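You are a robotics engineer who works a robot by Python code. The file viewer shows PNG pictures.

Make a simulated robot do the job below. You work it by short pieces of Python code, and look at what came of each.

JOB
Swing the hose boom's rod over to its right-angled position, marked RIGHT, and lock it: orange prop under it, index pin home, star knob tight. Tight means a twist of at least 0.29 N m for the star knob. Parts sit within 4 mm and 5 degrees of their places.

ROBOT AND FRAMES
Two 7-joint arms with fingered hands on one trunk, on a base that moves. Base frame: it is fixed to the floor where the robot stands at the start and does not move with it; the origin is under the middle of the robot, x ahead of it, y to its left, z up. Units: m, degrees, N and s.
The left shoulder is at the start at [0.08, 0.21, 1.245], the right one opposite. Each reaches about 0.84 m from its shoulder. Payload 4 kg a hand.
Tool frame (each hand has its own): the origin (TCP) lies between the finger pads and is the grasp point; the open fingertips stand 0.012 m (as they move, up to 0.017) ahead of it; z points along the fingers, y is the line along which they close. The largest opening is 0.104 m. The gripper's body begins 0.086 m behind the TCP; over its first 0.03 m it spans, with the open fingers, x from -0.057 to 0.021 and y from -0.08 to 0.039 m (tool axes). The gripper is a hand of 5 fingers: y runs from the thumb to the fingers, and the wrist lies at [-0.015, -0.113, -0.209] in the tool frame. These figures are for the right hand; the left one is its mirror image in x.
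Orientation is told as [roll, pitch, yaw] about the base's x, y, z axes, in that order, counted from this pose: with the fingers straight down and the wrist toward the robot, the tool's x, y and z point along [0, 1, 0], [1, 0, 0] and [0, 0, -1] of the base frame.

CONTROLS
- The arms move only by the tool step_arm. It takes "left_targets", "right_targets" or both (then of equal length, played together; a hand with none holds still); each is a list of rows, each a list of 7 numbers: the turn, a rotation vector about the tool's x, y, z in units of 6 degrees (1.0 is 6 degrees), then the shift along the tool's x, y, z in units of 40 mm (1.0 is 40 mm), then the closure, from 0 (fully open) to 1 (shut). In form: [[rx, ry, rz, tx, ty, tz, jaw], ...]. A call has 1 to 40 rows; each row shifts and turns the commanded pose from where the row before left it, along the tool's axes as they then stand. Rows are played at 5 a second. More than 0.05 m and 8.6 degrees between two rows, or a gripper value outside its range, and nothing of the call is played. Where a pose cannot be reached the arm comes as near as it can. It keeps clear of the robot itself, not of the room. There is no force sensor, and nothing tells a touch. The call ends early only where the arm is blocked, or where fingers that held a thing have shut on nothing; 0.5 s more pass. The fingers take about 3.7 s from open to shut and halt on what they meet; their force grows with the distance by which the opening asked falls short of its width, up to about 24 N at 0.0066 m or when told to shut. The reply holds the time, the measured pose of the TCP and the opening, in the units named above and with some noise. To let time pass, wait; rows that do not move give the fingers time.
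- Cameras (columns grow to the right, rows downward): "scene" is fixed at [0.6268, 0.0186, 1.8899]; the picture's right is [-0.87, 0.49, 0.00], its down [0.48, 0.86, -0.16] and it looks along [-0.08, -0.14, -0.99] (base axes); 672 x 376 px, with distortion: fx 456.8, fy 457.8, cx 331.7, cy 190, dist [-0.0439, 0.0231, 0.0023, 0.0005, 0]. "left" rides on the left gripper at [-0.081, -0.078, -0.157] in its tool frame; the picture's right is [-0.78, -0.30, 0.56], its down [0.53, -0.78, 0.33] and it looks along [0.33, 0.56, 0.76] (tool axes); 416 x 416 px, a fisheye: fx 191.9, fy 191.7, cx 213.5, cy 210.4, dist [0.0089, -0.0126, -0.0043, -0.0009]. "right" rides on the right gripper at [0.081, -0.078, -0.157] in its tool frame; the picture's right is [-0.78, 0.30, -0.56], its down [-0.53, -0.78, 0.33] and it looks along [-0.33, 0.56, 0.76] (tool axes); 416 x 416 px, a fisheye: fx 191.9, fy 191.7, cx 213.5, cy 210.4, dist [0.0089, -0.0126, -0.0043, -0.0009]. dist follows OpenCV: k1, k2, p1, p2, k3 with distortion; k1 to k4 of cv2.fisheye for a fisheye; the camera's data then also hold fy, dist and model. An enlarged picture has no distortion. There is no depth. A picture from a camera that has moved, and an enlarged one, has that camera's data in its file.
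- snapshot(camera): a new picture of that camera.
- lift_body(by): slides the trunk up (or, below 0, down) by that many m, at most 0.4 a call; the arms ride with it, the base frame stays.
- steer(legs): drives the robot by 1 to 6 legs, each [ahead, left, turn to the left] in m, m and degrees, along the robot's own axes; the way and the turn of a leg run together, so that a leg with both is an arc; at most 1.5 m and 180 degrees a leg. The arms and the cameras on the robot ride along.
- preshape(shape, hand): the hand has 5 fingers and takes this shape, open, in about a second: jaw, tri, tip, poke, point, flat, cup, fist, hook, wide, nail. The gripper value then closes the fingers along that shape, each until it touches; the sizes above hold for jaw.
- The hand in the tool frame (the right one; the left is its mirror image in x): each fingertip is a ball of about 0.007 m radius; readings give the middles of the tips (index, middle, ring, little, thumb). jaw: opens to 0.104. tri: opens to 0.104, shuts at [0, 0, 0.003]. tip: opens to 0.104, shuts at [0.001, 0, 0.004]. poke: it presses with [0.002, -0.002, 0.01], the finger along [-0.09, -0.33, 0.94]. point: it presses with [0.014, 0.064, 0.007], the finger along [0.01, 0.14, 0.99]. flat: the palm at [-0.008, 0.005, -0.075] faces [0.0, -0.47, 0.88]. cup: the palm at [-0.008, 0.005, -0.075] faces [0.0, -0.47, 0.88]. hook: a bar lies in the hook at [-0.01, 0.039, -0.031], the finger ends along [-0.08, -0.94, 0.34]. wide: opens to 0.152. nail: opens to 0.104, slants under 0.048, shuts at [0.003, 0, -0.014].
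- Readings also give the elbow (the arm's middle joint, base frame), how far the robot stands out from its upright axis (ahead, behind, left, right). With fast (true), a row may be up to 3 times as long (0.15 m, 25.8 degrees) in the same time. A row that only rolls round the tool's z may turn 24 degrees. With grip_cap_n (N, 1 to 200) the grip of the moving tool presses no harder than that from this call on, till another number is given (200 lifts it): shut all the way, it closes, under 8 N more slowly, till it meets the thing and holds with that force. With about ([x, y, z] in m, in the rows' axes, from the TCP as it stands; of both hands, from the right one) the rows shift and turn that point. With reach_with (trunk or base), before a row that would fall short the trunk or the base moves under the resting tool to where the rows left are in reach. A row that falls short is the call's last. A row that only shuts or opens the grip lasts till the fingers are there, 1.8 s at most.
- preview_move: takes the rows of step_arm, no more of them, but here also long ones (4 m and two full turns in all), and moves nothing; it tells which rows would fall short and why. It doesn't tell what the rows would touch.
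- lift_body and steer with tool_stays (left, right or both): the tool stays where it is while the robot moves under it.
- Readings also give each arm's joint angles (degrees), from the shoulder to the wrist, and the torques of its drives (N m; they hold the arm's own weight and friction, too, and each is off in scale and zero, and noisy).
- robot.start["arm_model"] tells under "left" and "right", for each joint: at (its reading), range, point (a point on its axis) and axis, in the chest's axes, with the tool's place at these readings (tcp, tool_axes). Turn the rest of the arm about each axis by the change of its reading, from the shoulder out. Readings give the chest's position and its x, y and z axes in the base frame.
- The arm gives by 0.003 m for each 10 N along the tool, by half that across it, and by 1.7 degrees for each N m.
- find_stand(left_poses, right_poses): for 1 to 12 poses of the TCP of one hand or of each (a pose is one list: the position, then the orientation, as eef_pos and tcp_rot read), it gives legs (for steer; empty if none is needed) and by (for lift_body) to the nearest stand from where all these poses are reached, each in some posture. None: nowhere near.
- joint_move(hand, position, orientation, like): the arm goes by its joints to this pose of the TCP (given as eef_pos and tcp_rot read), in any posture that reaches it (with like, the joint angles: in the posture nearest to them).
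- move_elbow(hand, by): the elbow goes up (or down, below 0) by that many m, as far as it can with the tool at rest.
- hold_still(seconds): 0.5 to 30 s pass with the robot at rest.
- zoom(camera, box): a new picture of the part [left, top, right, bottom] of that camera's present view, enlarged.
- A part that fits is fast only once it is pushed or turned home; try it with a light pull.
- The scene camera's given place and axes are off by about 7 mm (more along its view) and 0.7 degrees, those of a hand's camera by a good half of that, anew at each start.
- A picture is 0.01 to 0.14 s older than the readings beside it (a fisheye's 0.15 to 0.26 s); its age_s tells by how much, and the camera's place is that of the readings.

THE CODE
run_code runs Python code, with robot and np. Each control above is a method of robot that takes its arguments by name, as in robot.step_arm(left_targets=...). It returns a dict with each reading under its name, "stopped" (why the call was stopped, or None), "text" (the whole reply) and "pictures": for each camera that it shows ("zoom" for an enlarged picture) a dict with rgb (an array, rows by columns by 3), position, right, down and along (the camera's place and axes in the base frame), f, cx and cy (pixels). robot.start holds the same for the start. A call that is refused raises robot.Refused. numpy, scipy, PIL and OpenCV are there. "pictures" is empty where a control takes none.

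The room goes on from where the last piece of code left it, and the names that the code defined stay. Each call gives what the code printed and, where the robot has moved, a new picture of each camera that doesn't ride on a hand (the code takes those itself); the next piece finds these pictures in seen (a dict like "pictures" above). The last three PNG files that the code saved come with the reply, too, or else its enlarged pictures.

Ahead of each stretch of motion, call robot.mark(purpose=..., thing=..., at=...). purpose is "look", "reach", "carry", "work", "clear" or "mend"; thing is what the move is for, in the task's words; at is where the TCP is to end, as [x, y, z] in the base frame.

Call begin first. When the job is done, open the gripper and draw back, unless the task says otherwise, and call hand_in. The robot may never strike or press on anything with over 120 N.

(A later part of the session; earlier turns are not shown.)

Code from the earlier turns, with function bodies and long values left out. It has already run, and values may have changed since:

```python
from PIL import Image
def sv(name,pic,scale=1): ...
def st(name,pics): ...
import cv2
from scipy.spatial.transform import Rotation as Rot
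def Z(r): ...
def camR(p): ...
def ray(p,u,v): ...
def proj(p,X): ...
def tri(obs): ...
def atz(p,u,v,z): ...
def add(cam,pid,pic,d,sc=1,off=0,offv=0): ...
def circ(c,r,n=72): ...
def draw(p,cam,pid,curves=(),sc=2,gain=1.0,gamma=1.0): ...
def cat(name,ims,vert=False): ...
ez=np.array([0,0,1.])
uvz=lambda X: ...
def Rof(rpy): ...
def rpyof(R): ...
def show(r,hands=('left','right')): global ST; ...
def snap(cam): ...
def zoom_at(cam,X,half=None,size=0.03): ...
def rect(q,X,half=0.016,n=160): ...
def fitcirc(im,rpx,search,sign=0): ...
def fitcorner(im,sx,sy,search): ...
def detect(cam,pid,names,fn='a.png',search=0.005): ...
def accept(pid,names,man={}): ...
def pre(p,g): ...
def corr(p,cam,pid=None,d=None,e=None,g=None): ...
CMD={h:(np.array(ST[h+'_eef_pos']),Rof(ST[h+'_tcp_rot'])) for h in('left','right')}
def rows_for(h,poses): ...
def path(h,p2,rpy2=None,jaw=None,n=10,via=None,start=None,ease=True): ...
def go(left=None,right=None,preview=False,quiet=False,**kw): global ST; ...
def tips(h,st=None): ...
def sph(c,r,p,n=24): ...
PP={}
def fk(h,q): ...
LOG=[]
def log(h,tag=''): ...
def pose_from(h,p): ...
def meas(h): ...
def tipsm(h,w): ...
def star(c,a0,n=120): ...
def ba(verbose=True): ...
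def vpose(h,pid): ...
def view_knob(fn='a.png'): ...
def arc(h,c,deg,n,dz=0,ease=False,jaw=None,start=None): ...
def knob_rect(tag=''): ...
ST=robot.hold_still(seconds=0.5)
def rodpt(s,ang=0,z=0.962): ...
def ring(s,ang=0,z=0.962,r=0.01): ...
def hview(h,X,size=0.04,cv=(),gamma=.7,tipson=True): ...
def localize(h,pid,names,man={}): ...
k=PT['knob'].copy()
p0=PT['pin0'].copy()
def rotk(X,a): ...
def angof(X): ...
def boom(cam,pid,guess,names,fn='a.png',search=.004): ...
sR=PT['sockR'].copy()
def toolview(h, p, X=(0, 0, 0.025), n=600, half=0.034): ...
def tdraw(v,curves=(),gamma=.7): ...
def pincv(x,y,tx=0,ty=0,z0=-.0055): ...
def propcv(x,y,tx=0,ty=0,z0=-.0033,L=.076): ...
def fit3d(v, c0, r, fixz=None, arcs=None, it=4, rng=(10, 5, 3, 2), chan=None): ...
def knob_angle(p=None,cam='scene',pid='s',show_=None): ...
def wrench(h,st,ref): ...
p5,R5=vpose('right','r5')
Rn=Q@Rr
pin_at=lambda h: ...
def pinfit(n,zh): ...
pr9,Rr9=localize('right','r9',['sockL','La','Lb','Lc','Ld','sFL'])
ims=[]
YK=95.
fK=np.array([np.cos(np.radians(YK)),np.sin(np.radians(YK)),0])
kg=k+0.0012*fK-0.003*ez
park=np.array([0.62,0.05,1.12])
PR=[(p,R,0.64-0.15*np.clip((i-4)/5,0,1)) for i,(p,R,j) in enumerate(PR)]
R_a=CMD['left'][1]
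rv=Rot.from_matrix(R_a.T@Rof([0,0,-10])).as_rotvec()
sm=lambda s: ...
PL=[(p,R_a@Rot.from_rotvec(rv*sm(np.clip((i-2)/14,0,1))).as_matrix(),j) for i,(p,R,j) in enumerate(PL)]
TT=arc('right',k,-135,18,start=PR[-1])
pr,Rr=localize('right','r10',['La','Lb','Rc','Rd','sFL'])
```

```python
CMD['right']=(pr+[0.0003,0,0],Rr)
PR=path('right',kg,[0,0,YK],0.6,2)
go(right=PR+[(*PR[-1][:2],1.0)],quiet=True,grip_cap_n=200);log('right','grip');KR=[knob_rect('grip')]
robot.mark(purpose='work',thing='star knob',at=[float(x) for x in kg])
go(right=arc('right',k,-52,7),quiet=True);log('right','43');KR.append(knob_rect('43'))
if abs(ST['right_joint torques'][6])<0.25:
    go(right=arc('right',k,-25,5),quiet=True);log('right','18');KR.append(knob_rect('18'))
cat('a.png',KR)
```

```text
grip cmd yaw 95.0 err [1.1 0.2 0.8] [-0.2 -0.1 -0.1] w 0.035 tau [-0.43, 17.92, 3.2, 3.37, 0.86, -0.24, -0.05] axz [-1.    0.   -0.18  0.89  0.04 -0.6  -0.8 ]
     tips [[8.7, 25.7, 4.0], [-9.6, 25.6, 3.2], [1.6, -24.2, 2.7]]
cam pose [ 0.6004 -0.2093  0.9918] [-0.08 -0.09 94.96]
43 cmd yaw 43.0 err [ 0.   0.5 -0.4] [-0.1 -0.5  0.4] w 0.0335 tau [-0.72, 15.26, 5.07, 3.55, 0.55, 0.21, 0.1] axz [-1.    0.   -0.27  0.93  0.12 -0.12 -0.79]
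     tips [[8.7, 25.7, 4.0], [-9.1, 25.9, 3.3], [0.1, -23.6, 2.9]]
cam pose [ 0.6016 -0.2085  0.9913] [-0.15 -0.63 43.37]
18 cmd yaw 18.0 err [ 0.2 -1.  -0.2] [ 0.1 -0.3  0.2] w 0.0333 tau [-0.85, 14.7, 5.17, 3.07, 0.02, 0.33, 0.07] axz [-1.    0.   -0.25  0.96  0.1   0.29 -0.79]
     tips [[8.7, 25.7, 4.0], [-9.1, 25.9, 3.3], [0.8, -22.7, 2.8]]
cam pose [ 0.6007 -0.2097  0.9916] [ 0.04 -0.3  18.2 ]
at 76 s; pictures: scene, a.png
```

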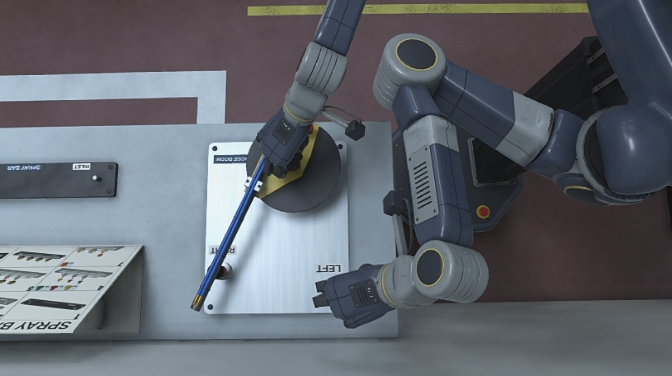

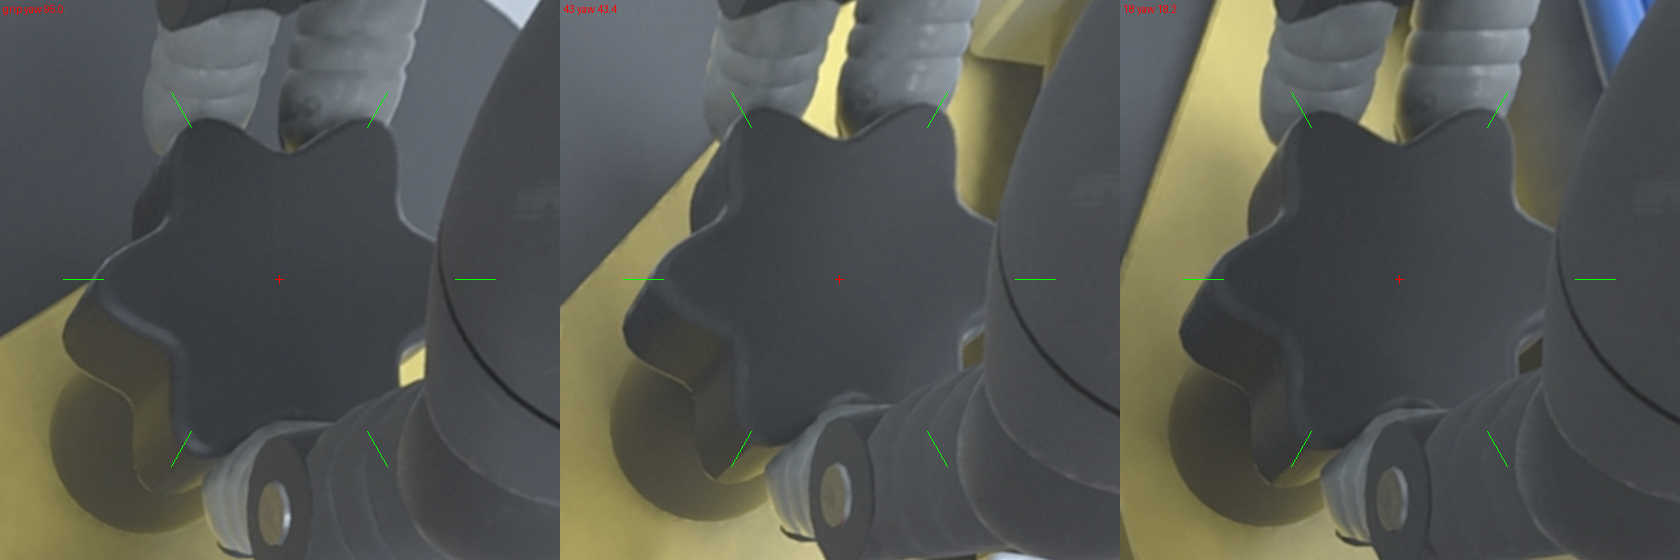

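```python
go(right=arc('right',k,-16,4),quiet=True);log('right','2');KR=[knob_rect('2')]
if abs(ST['right_joint torques'][6])<0.25:
    go(right=arc('right',k,-10,3),quiet=True);log('right','-8');KR.append(knob_rect('-8'))
cat('a.png',KR)
```

```text
2 cmd yaw 2.0 err [ 0.  -0.7 -0.3] [ 0.  -0.1  0.2] w 0.0334 tau [-1.46, 14.99, 5.42, 2.97, -0.23, 0.52, 0.09] axz [-1.    0.   -0.25  0.96  0.1   0.46 -0.79]
     tips [[8.0, 26.9, 3.6], [-10.2, 26.0, 4.2], [0.8, -22.7, 2.8]]
cam pose [ 0.5999 -0.2098  0.992 ] [ 0.04 -0.12  2.11]
-8 cmd yaw -8.0 err [-0.4 -1.5 -0.4] [ 0.2 -0.1  0.4] w 0.0333 tau [-1.14, 15.6, 5.45, 2.61, -0.59, 0.25, -0.05] axz [-1.    0.   -0.23  0.96  0.09  0.53 -0.79]
     tips [[8.0, 26.9, 3.6], [-8.3, 25.7, 4.4], [2.1, -24.3, 2.9]]
cam pose [ 0.5999 -0.2104  0.9918] [ 0.06 -0.11 -7.61]
at 79 s; pictures: scene, a.png
```

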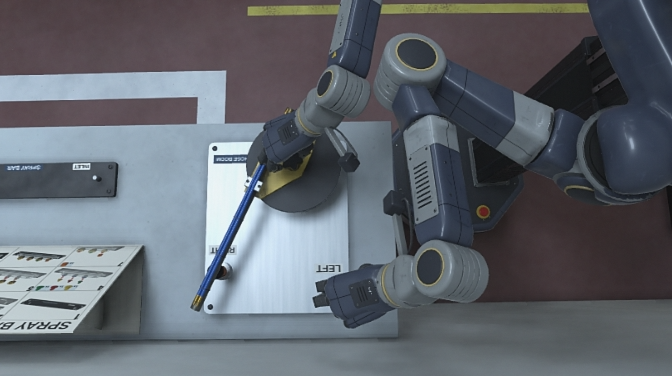

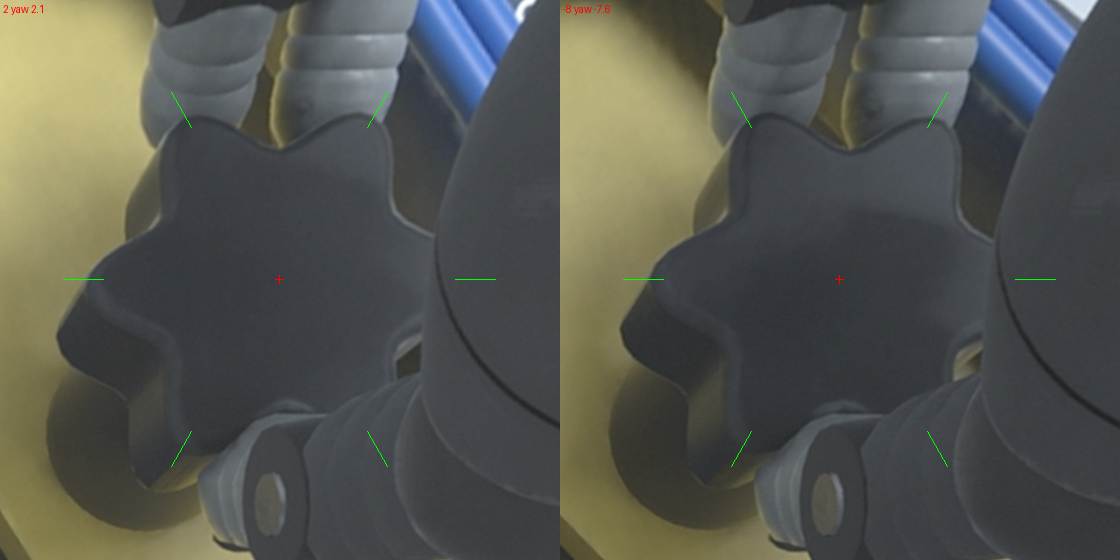

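```python
robot.mark(purpose='clear',thing='star knob',at=[float(x) for x in park])
r_=robot.move_elbow(hand='left',by=-0.16);show(r_)
go(right=arc('right',k,-85,17),preview=True)
```

```text
t 80.1 stopped None base [0.0631, -0.0852, -24.0] chest [0.0655, -0.0852, 1.2453]
left [0.6211, 0.0516, 1.1215] [0.0, -0.1, -10.2] w 0.0465 tri elbow [0.4199, -0.1162, 1.1207] v=0.097
   q [-15.6, 68.4, 50.8, 112.9, -42.0, -114.2, -49.5] tau [-0.64, 10.58, -3.36, 1.21, 0.69, 0.41, 0.07]
   tips [[-0.0086, 0.0314, 0.0034], [0.0085, 0.0295, 0.0035], [0.0249, -0.0076, -0.0558], [0.0369, -0.0081, -0.0616], [0.0001, -0.0301, 0.002]]
right [0.6012, -0.2105, 0.9911] [0.1, 0.0, -7.6] w 0.0344 tri elbow [0.3029, -0.4516, 1.171] v=-0.254
   q [0.9, 76.2, -81.3, 76.6, 42.7, -75.2, 60.4] tau [-0.38, 15.0, 5.26, 2.34, -0.76, 0.42, -0.07]
   tips [[0.0076, 0.0267, 0.004], [-0.0091, 0.0255, 0.0024], [-0.0254, -0.0034, -0.0662], [-0.0367, -0.0061, -0.0707], [0.0012, -0.024, 0.002]]
every row is in reach
right fingertips at the last pose, as now bent (base frame): [[0.607, -0.237, 0.988], [0.59, -0.236, 0.989], [0.575, -0.206, 1.058], [0.563, -0.203, 1.063], [0.602, -0.187, 0.989]]
at 80 s; pictures: scene
```

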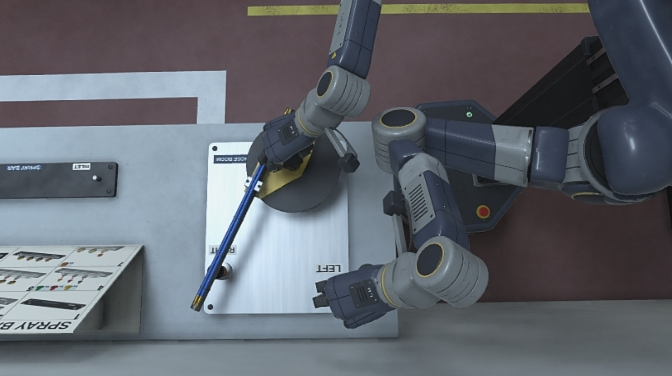

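```python
def yawerr(): return ST['right_tcp_rot'][2]-rpyof(CMD['right'][1])[2]
KR=[]
for i in range(6):
    r_=go(right=arc('right',k,-13,3),quiet=True);log('right','t');KR.append(knob_rect('t'))
    if r_['stopped'] or ST['right_joint torques'][6]>0.2 or yawerr()>0.65 or ST['right_width']>0.037: break
cat('a.png',KR[:3])
if len(KR)>3:cat('b.png',KR[3:])
```

```text
t cmd yaw -21.0 err [ 0.5 -0.3 -0.9] [0.2 0.1 0.3] w 0.0338 tau [0.51, 15.47, 4.68, 2.15, -1.02, -0.23, -0.07] axz [-1.    0.   -0.24  0.96  0.09  0.58 -0.8 ]
     tips [[7.6, 26.7, 4.0], [-8.8, 26.2, 4.5], [-1.7, -24.3, 2.6]]
cam pose [ 0.6003 -0.2102  0.9918] [  0.22   0.12 -20.75]
t cmd yaw -34.0 err [ 0.6 -0.5 -0.9] [0.1 0.  0.5] w 0.0329 tau [0.43, 16.03, 4.99, 1.43, -1.16, -0.45, 0.09] axz [-1.    0.   -0.22  0.96  0.08  0.6  -0.8 ]
     tips [[8.7, 24.6, 4.0], [-9.3, 25.4, 4.4], [-1.8, -24.6, 2.9]]
cam pose [ 0.601  -0.2091  0.9914] [  0.23   0.16 -33.48]
t cmd yaw -47.0 err [-1.1 -0.8 -0.9] [-0.1 -0.1  0.7] w 0.0303 tau [0.32, 17.52, 4.71, 1.97, -1.35, 0.49, 0.34] axz [-1.    0.   -0.22  0.96  0.07  0.61 -0.79]
     tips [[8.5, 20.2, 3.0], [-6.6, 25.4, 3.9], [-1.7, -22.9, 2.4]]
cam pose [ 0.5988 -0.2122  0.9908] [ -0.11  -0.11 -46.3 ]
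at 83 s; pictures: scene, a.png
```

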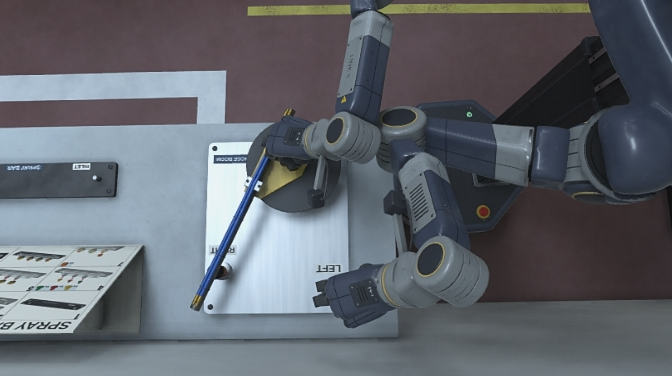

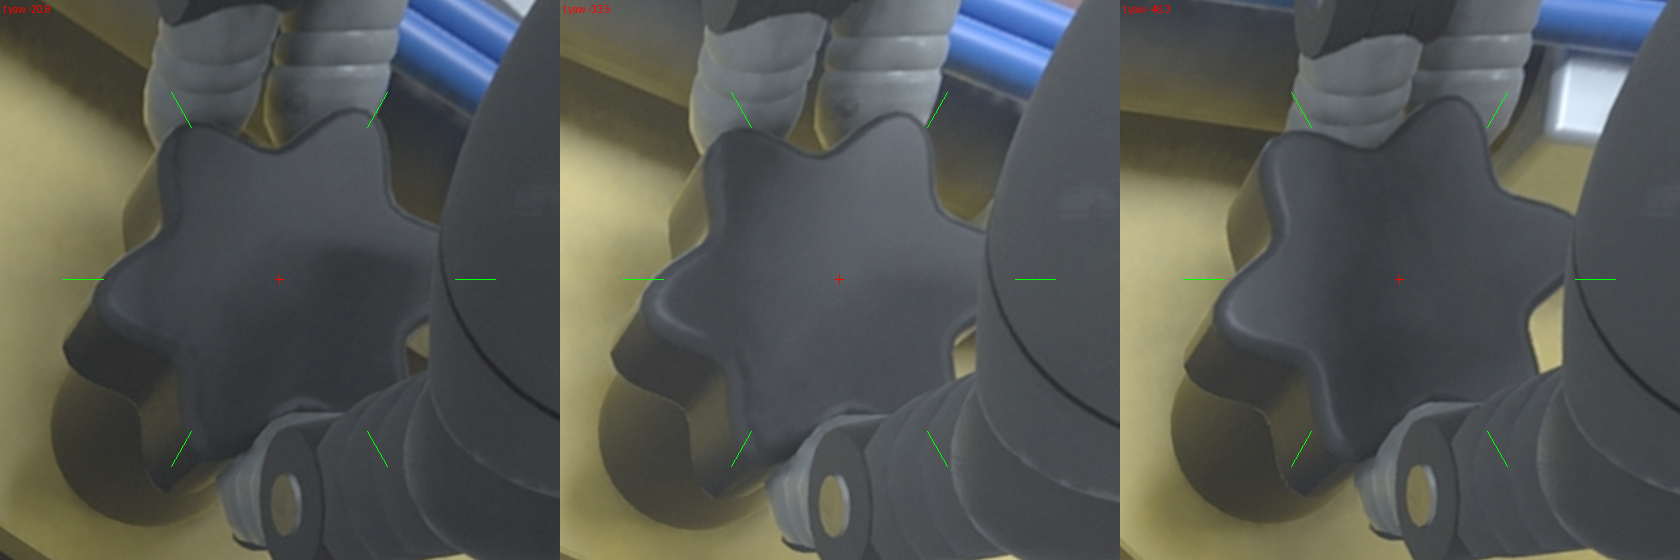

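```python
ST=robot.hold_still(seconds=0.5);log('right','still');KA=knob_rect('still')
free=[robot.start]+[e[2] for e in LOG if (e[1]=='right' and e[0] in('down','open','up22','up45','hover','mouth')) or (e[1]=='left' and e[0] in('up40','in17','home','end'))]
FREE=[(s['right_joint angles'],s['right_joint torques']) for s in free]+[([0.7,77.8,-69.9,77.3,46.7,-79.8,44.4],[-0.45,15.03,4.8,2.41,-0.61,0.51,-0.05]),([16.4,68.5,-76.0,79.4,50.4,-65.0,26.8],[-1.17,14.02,5.29,3.09,-0.26,0.83,0.0]),([-10.4,79.7,-64.4,28.3,99.0,-87.9,-83.1],[-1.04,17.95,3.61,3.17,0.81,0.06,-0.06]),([45.8,66.1,-31.2,104.9,47.0,-115.4,18.0],[-0.84,13.24,3.15,2.36,-0.18,0.69,-0.01]),([17.7,71.9,-69.2,76.2,87.1,-73.7,-34.2],[-0.51,14.3,5.44,3.01,0.37,0.72,0.01])]
def reg(q):
    p,R,ax,pt=fk('right',q);cols=[]
    for X,nj in((pt[3],3),(pt[5],5),(p,7),(pt[6]-0.08*ax[6],7)):
        cols.append([np.dot(np.cross(ax[i],X-pt[i]),ez)*9.81 if i<nj else 0 for i in range(7)])
    return np.c_[np.array(cols).T,np.eye(7)]
sg=np.array([.3,.4,.3,.3,.1,.1,.035])
A=np.vstack([reg(q)/sg[:,None] for q,t in FREE]);b=np.concatenate([np.array(t)/sg for q,t in FREE])
th=np.linalg.lstsq(A,b,rcond=None)[0];res=((b-A@th).reshape(-1,7)*sg);print(th,res.std(0))
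def est(st):
    q=st['right_joint angles'];p,R,ax,pt=fk('right',q);J=np.c_[np.cross(ax,p-pt)@R,ax@R]
    y=np.array(st['right_joint torques'])-reg(q)@th
    A=np.vstack([J/sg[:,None],np.diag([1/10,1/10,1/10,1/.1,1/.05,1/3])]);x=np.linalg.lstsq(A,np.r_[y/sg,np.zeros(6)],rcond=None)[0]
    return x,np.sqrt(np.linalg.inv(A.T@A)[5,5]),y
for e in LOG:
    if e[1]=='right' and e[0] in('+12','+48','+94','43','18','2','-8','t','still'):
        x,s,y=est(e[2]);print(e[0],round(rpyof(e[3][1])[2]),'F',x[:3].round(1),'M',x[3:].round(2),'sd %.2f'%s,'yawerr %.2f'%(e[2]['right_tcp_rot'][2]-rpyof(e[3][1])[2]),y.round(2))
snap('left');p=zoom_at('left',k,size=.05)
cat('a.png',[KA]+([draw(p,'left',None,[],gamma=.7)] if p is not None else []))
```

```text
still cmd yaw -47.0 err [-1.1 -1.  -0.7] [-0.1 -0.1  0.7] w 0.0295 tau [-0.62, 17.76, 4.51, 1.71, -1.39, 0.75, 0.33] axz [-1.    0.   -0.22  0.96  0.07  0.61 -0.79]
     tips [[8.5, 20.2, 3.0], [-6.6, 25.4, 3.9], [-2.2, -23.3, 2.9]]
cam pose [ 0.5988 -0.2123  0.991 ] [ -0.12  -0.15 -46.28]
[  1.1845  18.3022  -0.1249 -16.2964  -0.6991   4.3839   0.5764   0.648    0.0115  -0.035   -0.0272] [0.2076 0.2446 0.2473 0.2385 0.0414 0.0517 0.026 ]
+12 14 F [ 0.5  0.6 -0.6] M [ 0.04 -0.01 -0.09] sd 0.05 yawerr -0.30 [-0.8   0.55  0.34 -0.05  0.05  0.17 -0.05]
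+48 50 F [2.4 2.1 2.2] M [-0.03  0.01 -0.09] sd 0.05 yawerr 0.20 [-1.8  -1.57 -0.55  0.45  0.63 -0.01  0.02]
+94 96 F [0.5 2.5 0.9] M [-0.    0.   -0.07] sd 0.05 yawerr 0.20 [-1.53 -0.68  0.03  0.36  0.45 -0.09 -0.01]
still 96 F [0.5 2.3 2. ] M [-0.05 -0.01  0.05] sd 0.05 yawerr -0.10 [-0.93 -1.76 -0.02  0.6   0.35  0.    0.06]
43 43 F [ 2.3 -2.9 -0.9] M [ 0.   -0.01  0.11] sd 0.05 yawerr 0.40 [-0.05 -0.03 -0.63  0.78  0.41 -0.58  0.14]
18 18 F [ 0.9 -2.6 -0.3] M [-0.01 -0.01  0.13] sd 0.05 yawerr 0.20 [-0.18 -0.11 -0.65  0.67  0.37 -0.36  0.11]
2 2 F [ 1.3 -1.4 -0.5] M [-0.01 -0.01  0.12] sd 0.05 yawerr 0.20 [-0.79  0.12 -0.21  0.62  0.35  0.02  0.13]
-8 -8 F [-0.1 -1.5 -1.3] M [-0.01 -0.02  0.01] sd 0.05 yawerr 0.40 [-0.47  0.59 -0.04  0.37  0.1  -0.12 -0.01]
t -21 F [-2.   0.1 -0.2] M [-0.04  0.    0.04] sd 0.05 yawerr 0.30 [ 1.18  0.15 -0.5  -0.1  -0.25 -0.43 -0.03]
t -34 F [-1.6  0.9 -0.8] M [-0.01 -0.    0.22] sd 0.05 yawerr 0.50 [ 1.1   0.34  0.13 -0.74 -0.36 -0.5   0.13]
t -47 F [ 3.1  2.6 -0.4] M [0.05 0.01 0.28] sd 0.05 yawerr 0.70 [ 0.99  1.38  0.31 -0.26 -0.55  0.58  0.38]
still -47 F [ 4.3  2.5 -0.1] M [-0.01 -0.    0.23] sd 0.05 yawerr 0.70 [ 0.05  1.6   0.12 -0.52 -0.59  0.84  0.37]
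at 84 s; pictures: scene, a.png
```

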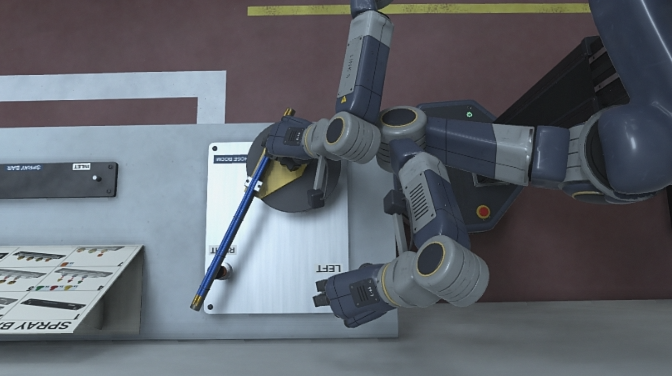

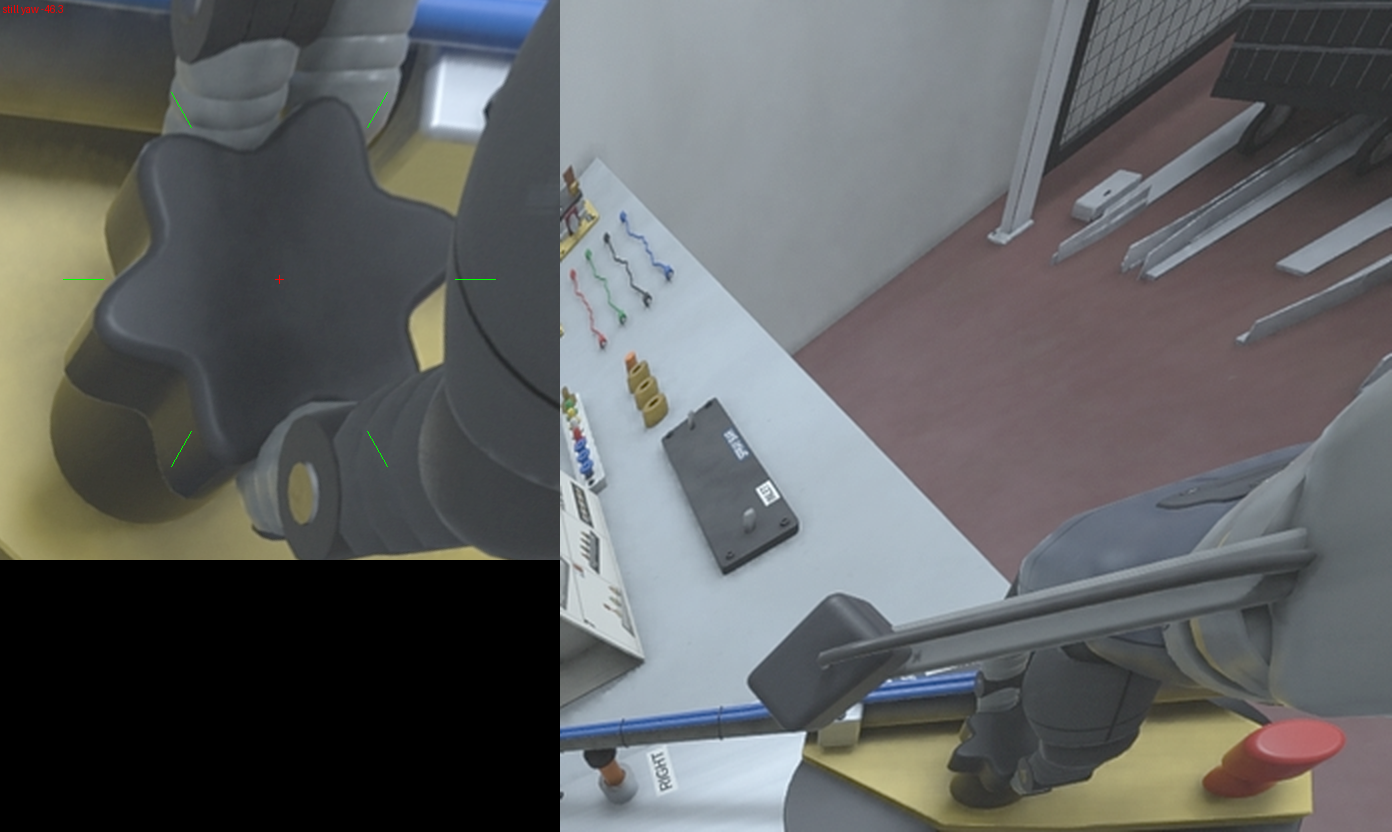

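```python
def tstep(deg,n=3):
    P=arc('right',k,deg,n);r_=go(right=P+P[-1:],quiet=True);log('right','t')
    x,s,y=est(ST);print('   F',x[:3].round(1),'M',x[3:].round(2),'yawerr %.2f'%yawerr(),y.round(2));return knob_rect('t')
KB=tstep(-8)
cat('a.png',[KA,KB])
```

```text
t cmd yaw -55.0 err [-1.4 -0.8 -0.6] [0.  0.2 1. ] w 0.0291 tau [-0.5, 18.72, 4.54, 2.1, -1.51, 0.73, 0.54] axz [-1.    0.   -0.21  0.96  0.06  0.6  -0.8 ]
     tips [[8.5, 20.2, 3.0], [-6.6, 25.4, 3.9], [-2.2, -23.3, 2.9]]
   F [ 5.2  1.6 -1.5] M [-0.01  0.01  0.44] yawerr 1.00 [ 0.17  2.28  0.41 -0.07 -0.73  0.9   0.58]
cam pose [ 0.599  -0.2116  0.992 ] [  0.03   0.05 -54.  ]
at 85 s; pictures: scene, a.png
```

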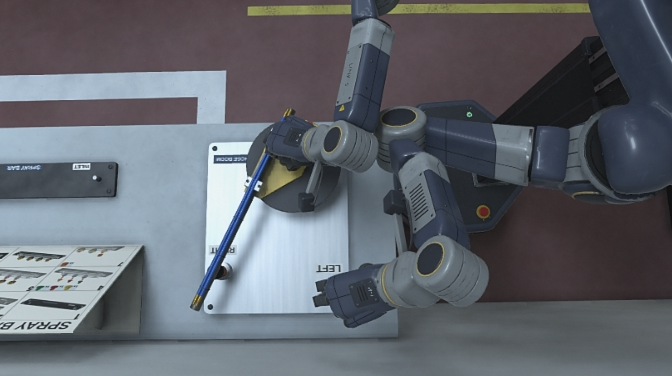

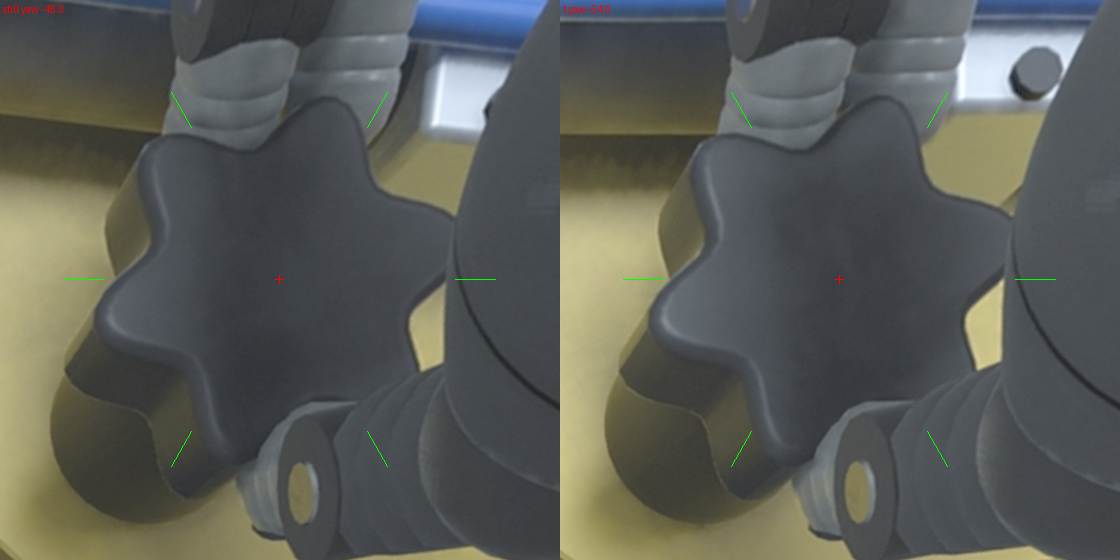

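```python
for e in LOG[-5:]: print(round(rpyof(e[3][1])[2]),e[2]['left_joint torques'],e[2]['left_elbow'],e[2]['right_elbow'])
TL=np.array([e[2]['left_joint torques'] for e in LOG[-5:]])
if np.abs(TL[-1]-TL[0])[:3].max()<1.0:
    KC=tstep(-5,2);cat('a.png',[KB,KC])
```

```text
-21 [-0.42, 10.3, -3.36, 1.08, 0.61, 0.49, 0.01] [0.4225, -0.1155, 1.1232] [0.316, -0.4317, 1.1717]
-34 [-0.52, 10.33, -3.44, 1.04, 0.65, 0.49, 0.02] [0.4225, -0.1155, 1.1232] [0.3246, -0.4064, 1.1739]
-47 [-0.64, 9.64, -3.44, 0.74, 0.64, 0.52, 0.08] [0.4236, -0.116, 1.1219] [0.3326, -0.3838, 1.173]
-47 [-0.63, 10.19, -3.62, 0.87, 0.62, 0.54, 0.08] [0.4221, -0.1125, 1.1219] [0.3322, -0.3837, 1.1764]
-55 [-0.64, 10.55, -3.61, 1.15, 0.61, 0.39, 0.0] [0.4221, -0.1125, 1.1219] [0.3396, -0.3672, 1.1784]
t cmd yaw -60.0 err [-2.  -2.  -1.6] [-0.2 -0.2  1.2] w 0.0285 tau [-0.14, 18.93, 4.77, 2.2, -1.29, 0.61, 0.57] axz [-1.    0.   -0.21  0.96  0.06  0.59 -0.79]
     tips [[9.4, 20.1, 3.2], [-6.6, 25.4, 3.9], [-2.2, -23.3, 2.9]]
   F [ 4.9  1.  -1.8] M [0.09 0.01 0.5 ] yawerr 1.20 [ 0.53  2.29  0.86  0.   -0.52  0.83  0.61]
cam pose [ 0.5973 -0.211   0.9916] [ -0.23  -0.13 -58.76]
at 85 s; pictures: scene, a.png
```

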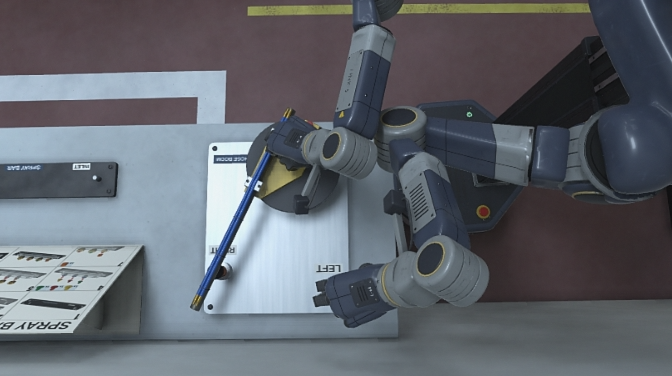

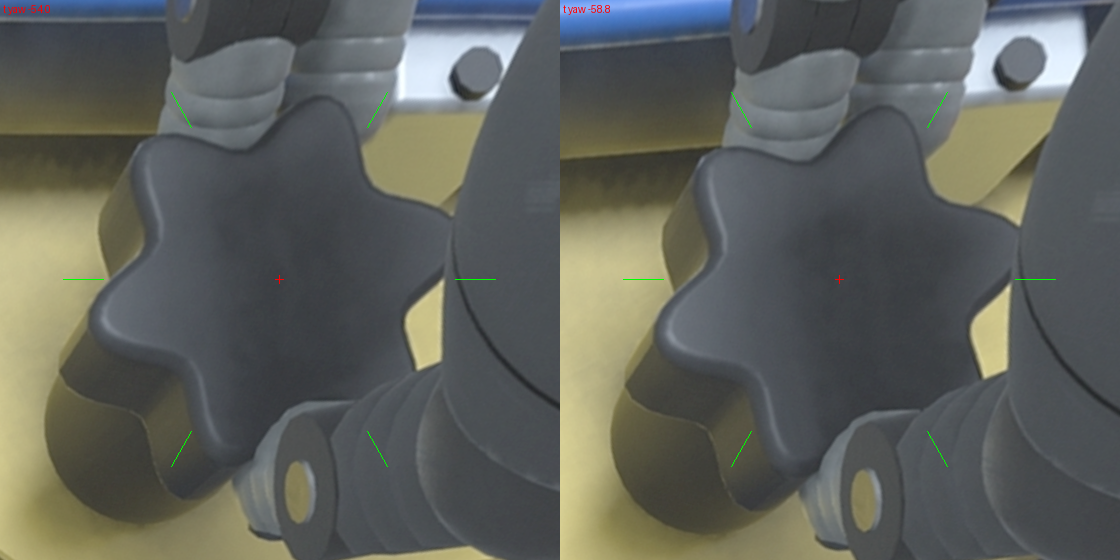

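```python
out=np.array([0.53,-0.40,1.12])
R_a=CMD['right'][1];rv=Rot.from_matrix(R_a.T@Rof([0,0,-30])).as_rotvec()
PR=path('right',out,[0,0,-30],0.48,14,via=[CMD['right'][0]+0.08*ez,CMD['right'][0]+0.13*ez],start=(*CMD['right'],0.48))
PR=[(p,R_a@Rot.from_rotvec(rv*sm(np.clip((i-3)/10,0,1))).as_matrix(),j) for i,(p,R,j) in enumerate(PR)]
pv=robot.preview_move(right_targets=rows_for('right',PR));print(pv['text'])
if pv['text'].startswith('every row'):
    robot.mark(purpose='clear',thing='star knob',at=[float(x) for x in out])
    go(right=[(*CMD['right'],0.48)],quiet=True);log('right','released');print(est(ST));KD=knob_rect('open')
    r_=go(right=PR+PR[-1:])
    a3,I3=knob_angle();print('lobes',a3)
    cat('a.png',[KC,KD,I3])
    boom('scene','s',-50,['c1','c2','c3','c4'],'b.png')
    sv('c.png',Z(robot.zoom(camera='scene',box=[170,95,380,325])),2)
```

```text
every row is in reach
right fingertips at the last pose, as now bent (base frame): [[0.552, -0.403, 1.116], [0.549, -0.42, 1.115], [0.514, -0.421, 1.185], [0.507, -0.43, 1.19], [0.51, -0.391, 1.116]]
released cmd yaw -60.0 err [-0.1 -0.7  0.5] [0.  0.  0.3] w 0.0547 tau [-0.58, 16.75, 3.7, 2.23, -0.82, -0.27, -0.06] axz [-1.    0.   -0.2   0.96  0.06  0.59 -0.8 ]
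     tips [[8.6, 34.5, 4.2], [-8.3, 34.3, 2.9], [-0.5, -36.0, 2.9]]
(array([-0.2345,  0.1654, -0.0986, -0.0189,  0.0008, -0.0226]), np.float64(0.051953978245624456), array([ 0.0885,  0.0471, -0.1652,  0.0322, -0.056 , -0.0562, -0.0215]))
cam pose [ 0.6005 -0.2105  0.9935] [  0.02  -0.09 -59.77]
t 90.8 stopped None base [0.0631, -0.0852, -24.0] chest [0.0657, -0.0872, 1.2452]
right [0.5293, -0.4023, 1.1198] [0.3, 0.1, -30.0] w 0.054 tri elbow [0.228, -0.5505, 1.2067] v=-0.376
   q [26.2, 84.2, -66.4, 93.4, 50.0, -98.0, 61.0] tau [-0.66, 14.04, 5.29, 1.11, -0.79, 0.31, -0.01]
   tips [[0.0086, 0.0345, 0.0042], [-0.0083, 0.0343, 0.0029], [-0.0256, -0.007, -0.0551], [-0.0374, -0.0079, -0.0628], [-0.0002, -0.0348, 0.0029]]
   err right [-0.7 -2.3 -0.2] [0.3 0.1 0. ]
lobes 46.5
s mc1 [-0.2 -0.1] r 3.24 | s mc2 [-0.2 -0. ] r 3.24 | s mc3 [ 0.1 -0.6] r 3.24 | s mc4 [-0.  -0.5] r 3.24 | 
c1 [ 0.5933 -0.2603  0.9779] ang -50.14 dr 0.1
c2 [ 0.6088 -0.281   0.978 ] ang -50.12 dr -0.0
c3 [ 0.6817 -0.1947  0.9781] ang -50.40 dr -0.0
c4 [ 0.6971 -0.2156  0.9781] ang -50.31 dr 0.0
at 91 s; pictures: scene, a.png, b.png, c.png
```

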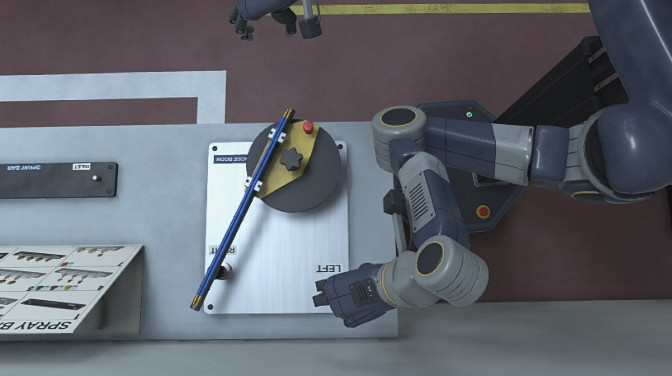

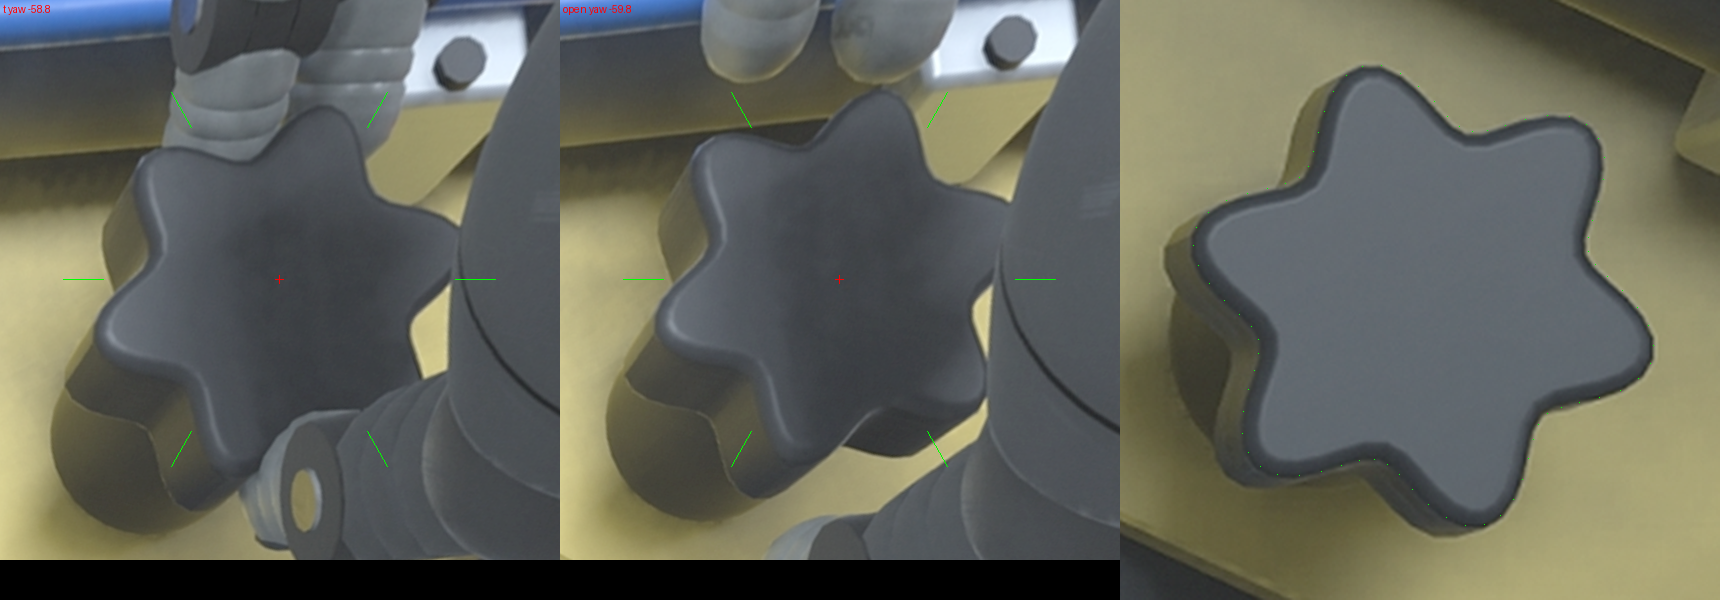

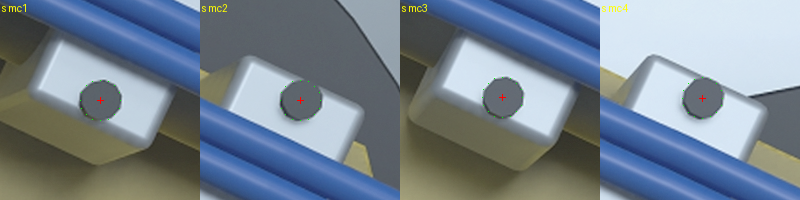

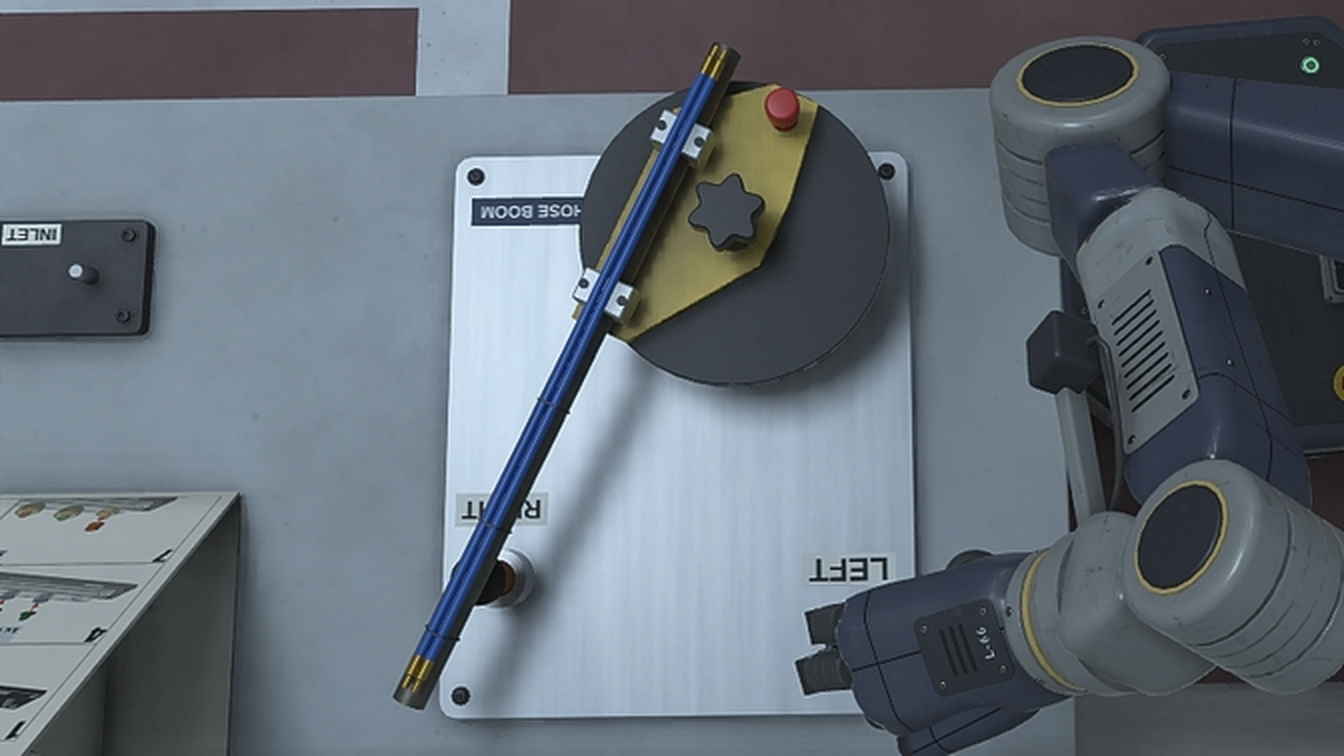

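```python
detect('left','lf',['La','Lb','Lc','Ld','sockL','sFL','Rb','Rc'],'b.png',search=.004)
localize('left','lf',['La','Lb','Lc','Ld','sockL','sFL','Rb','Rc'])
pe=rotk(p0,-50.1)
pa=zoom_at('left',pe-.015*ez,size=.03);pb=zoom_at('left',sR+.03*ez,size=.05)
snap('right');pc=zoom_at('right',pe-.015*ez,size=.03)
ims=[draw(pb,'left','lf',[circ(sR+ez*.0515,.016,36),circ(sR,.0188,36)],sc=1.5,gamma=.7)]
if pa is not None: ims.append(draw(pa,'left','lf',[circ(pe-.0015*ez,.0108,30),circ(pe-.031*ez,.0087,24)],sc=1.5))
if pc is not None: ims.append(draw(pc,'right',None,[circ(pe-.0015*ez,.0108,30),circ(pe-.031*ez,.0087,24)],sc=1.5))
cat('a.png',ims)
```

```text
lf La [0.3 1. ] r 0.48 | lf Lb [0.2 0.9] r 0.48 | lf Lc [-0.2 -1.8] r 0.48 | lf Ld [-5.2 -1.1] r 0.48 | lf sockL [0.4 1. ] r 18.89 | lf sFL [-0.3  1.9] r 6.26 | lf Rb [0.4 0.3] r 0.48 | lf Rc [0.4 0.2] r 0.48 | 
lf pose [0.6201 0.0495 1.1207] [ -0.26   0.02 -10.15] cmd [0.62 0.05 1.12] [  0.   0. -10.] res {'La': 0.3, 'Lb': 0.5, 'Lc': 11.3, 'Ld': 23.1, 'sockL': 0.7, 'sFL': 0.8, 'Rb': 0.8, 'Rc': 0.2}
at 91 s; pictures: b.png, a.png
```

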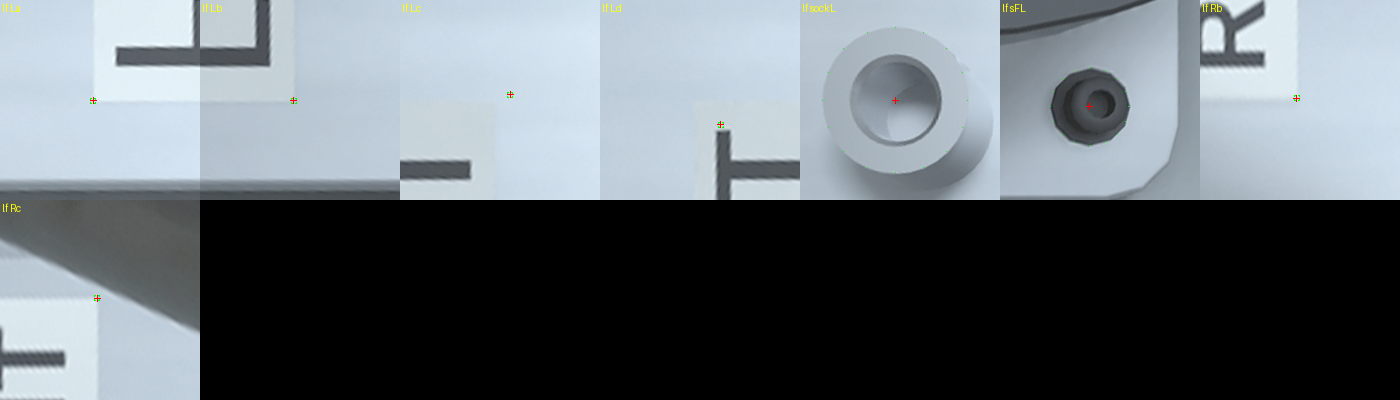

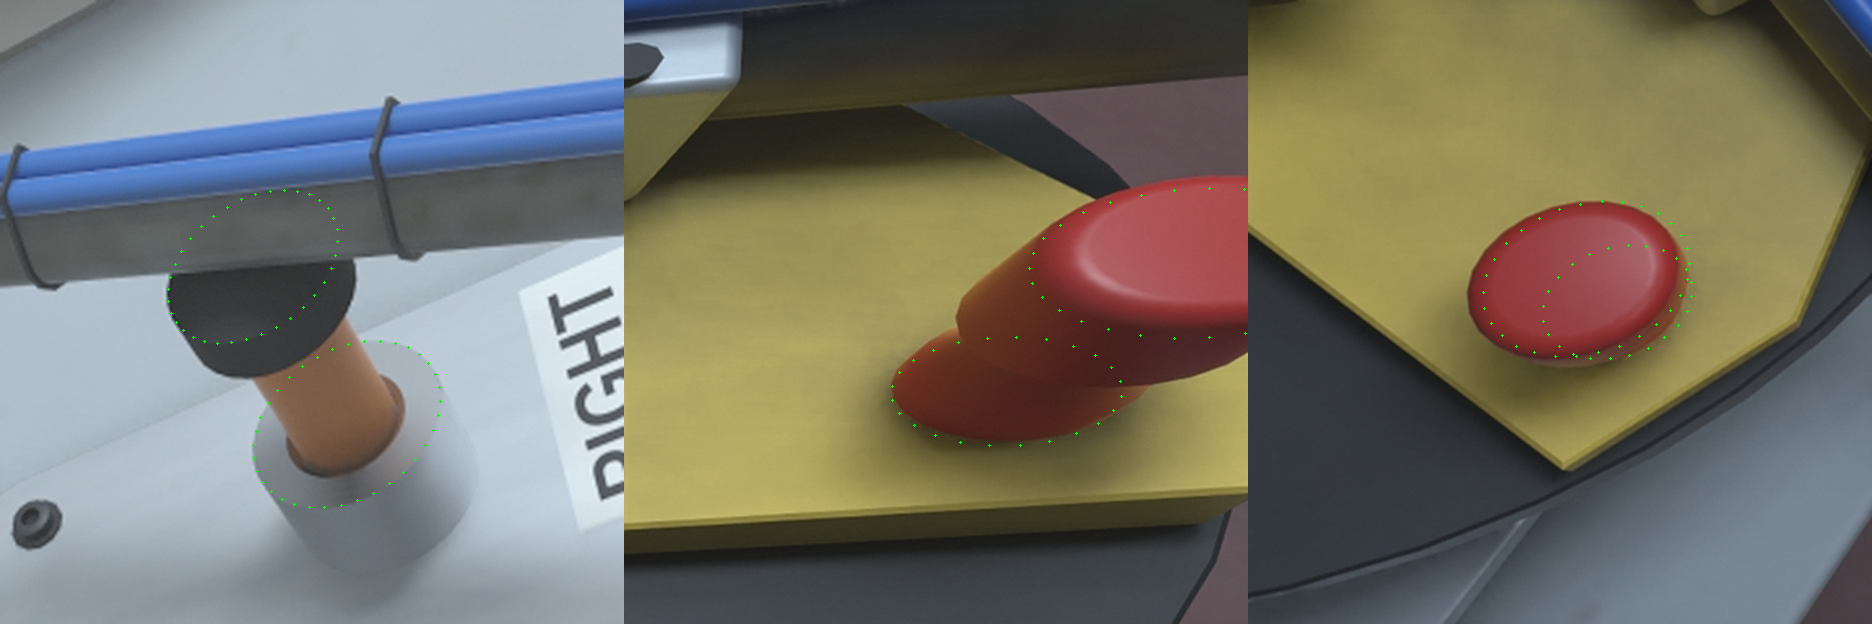

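Request:
hand_in()

```text
Handed in.
```

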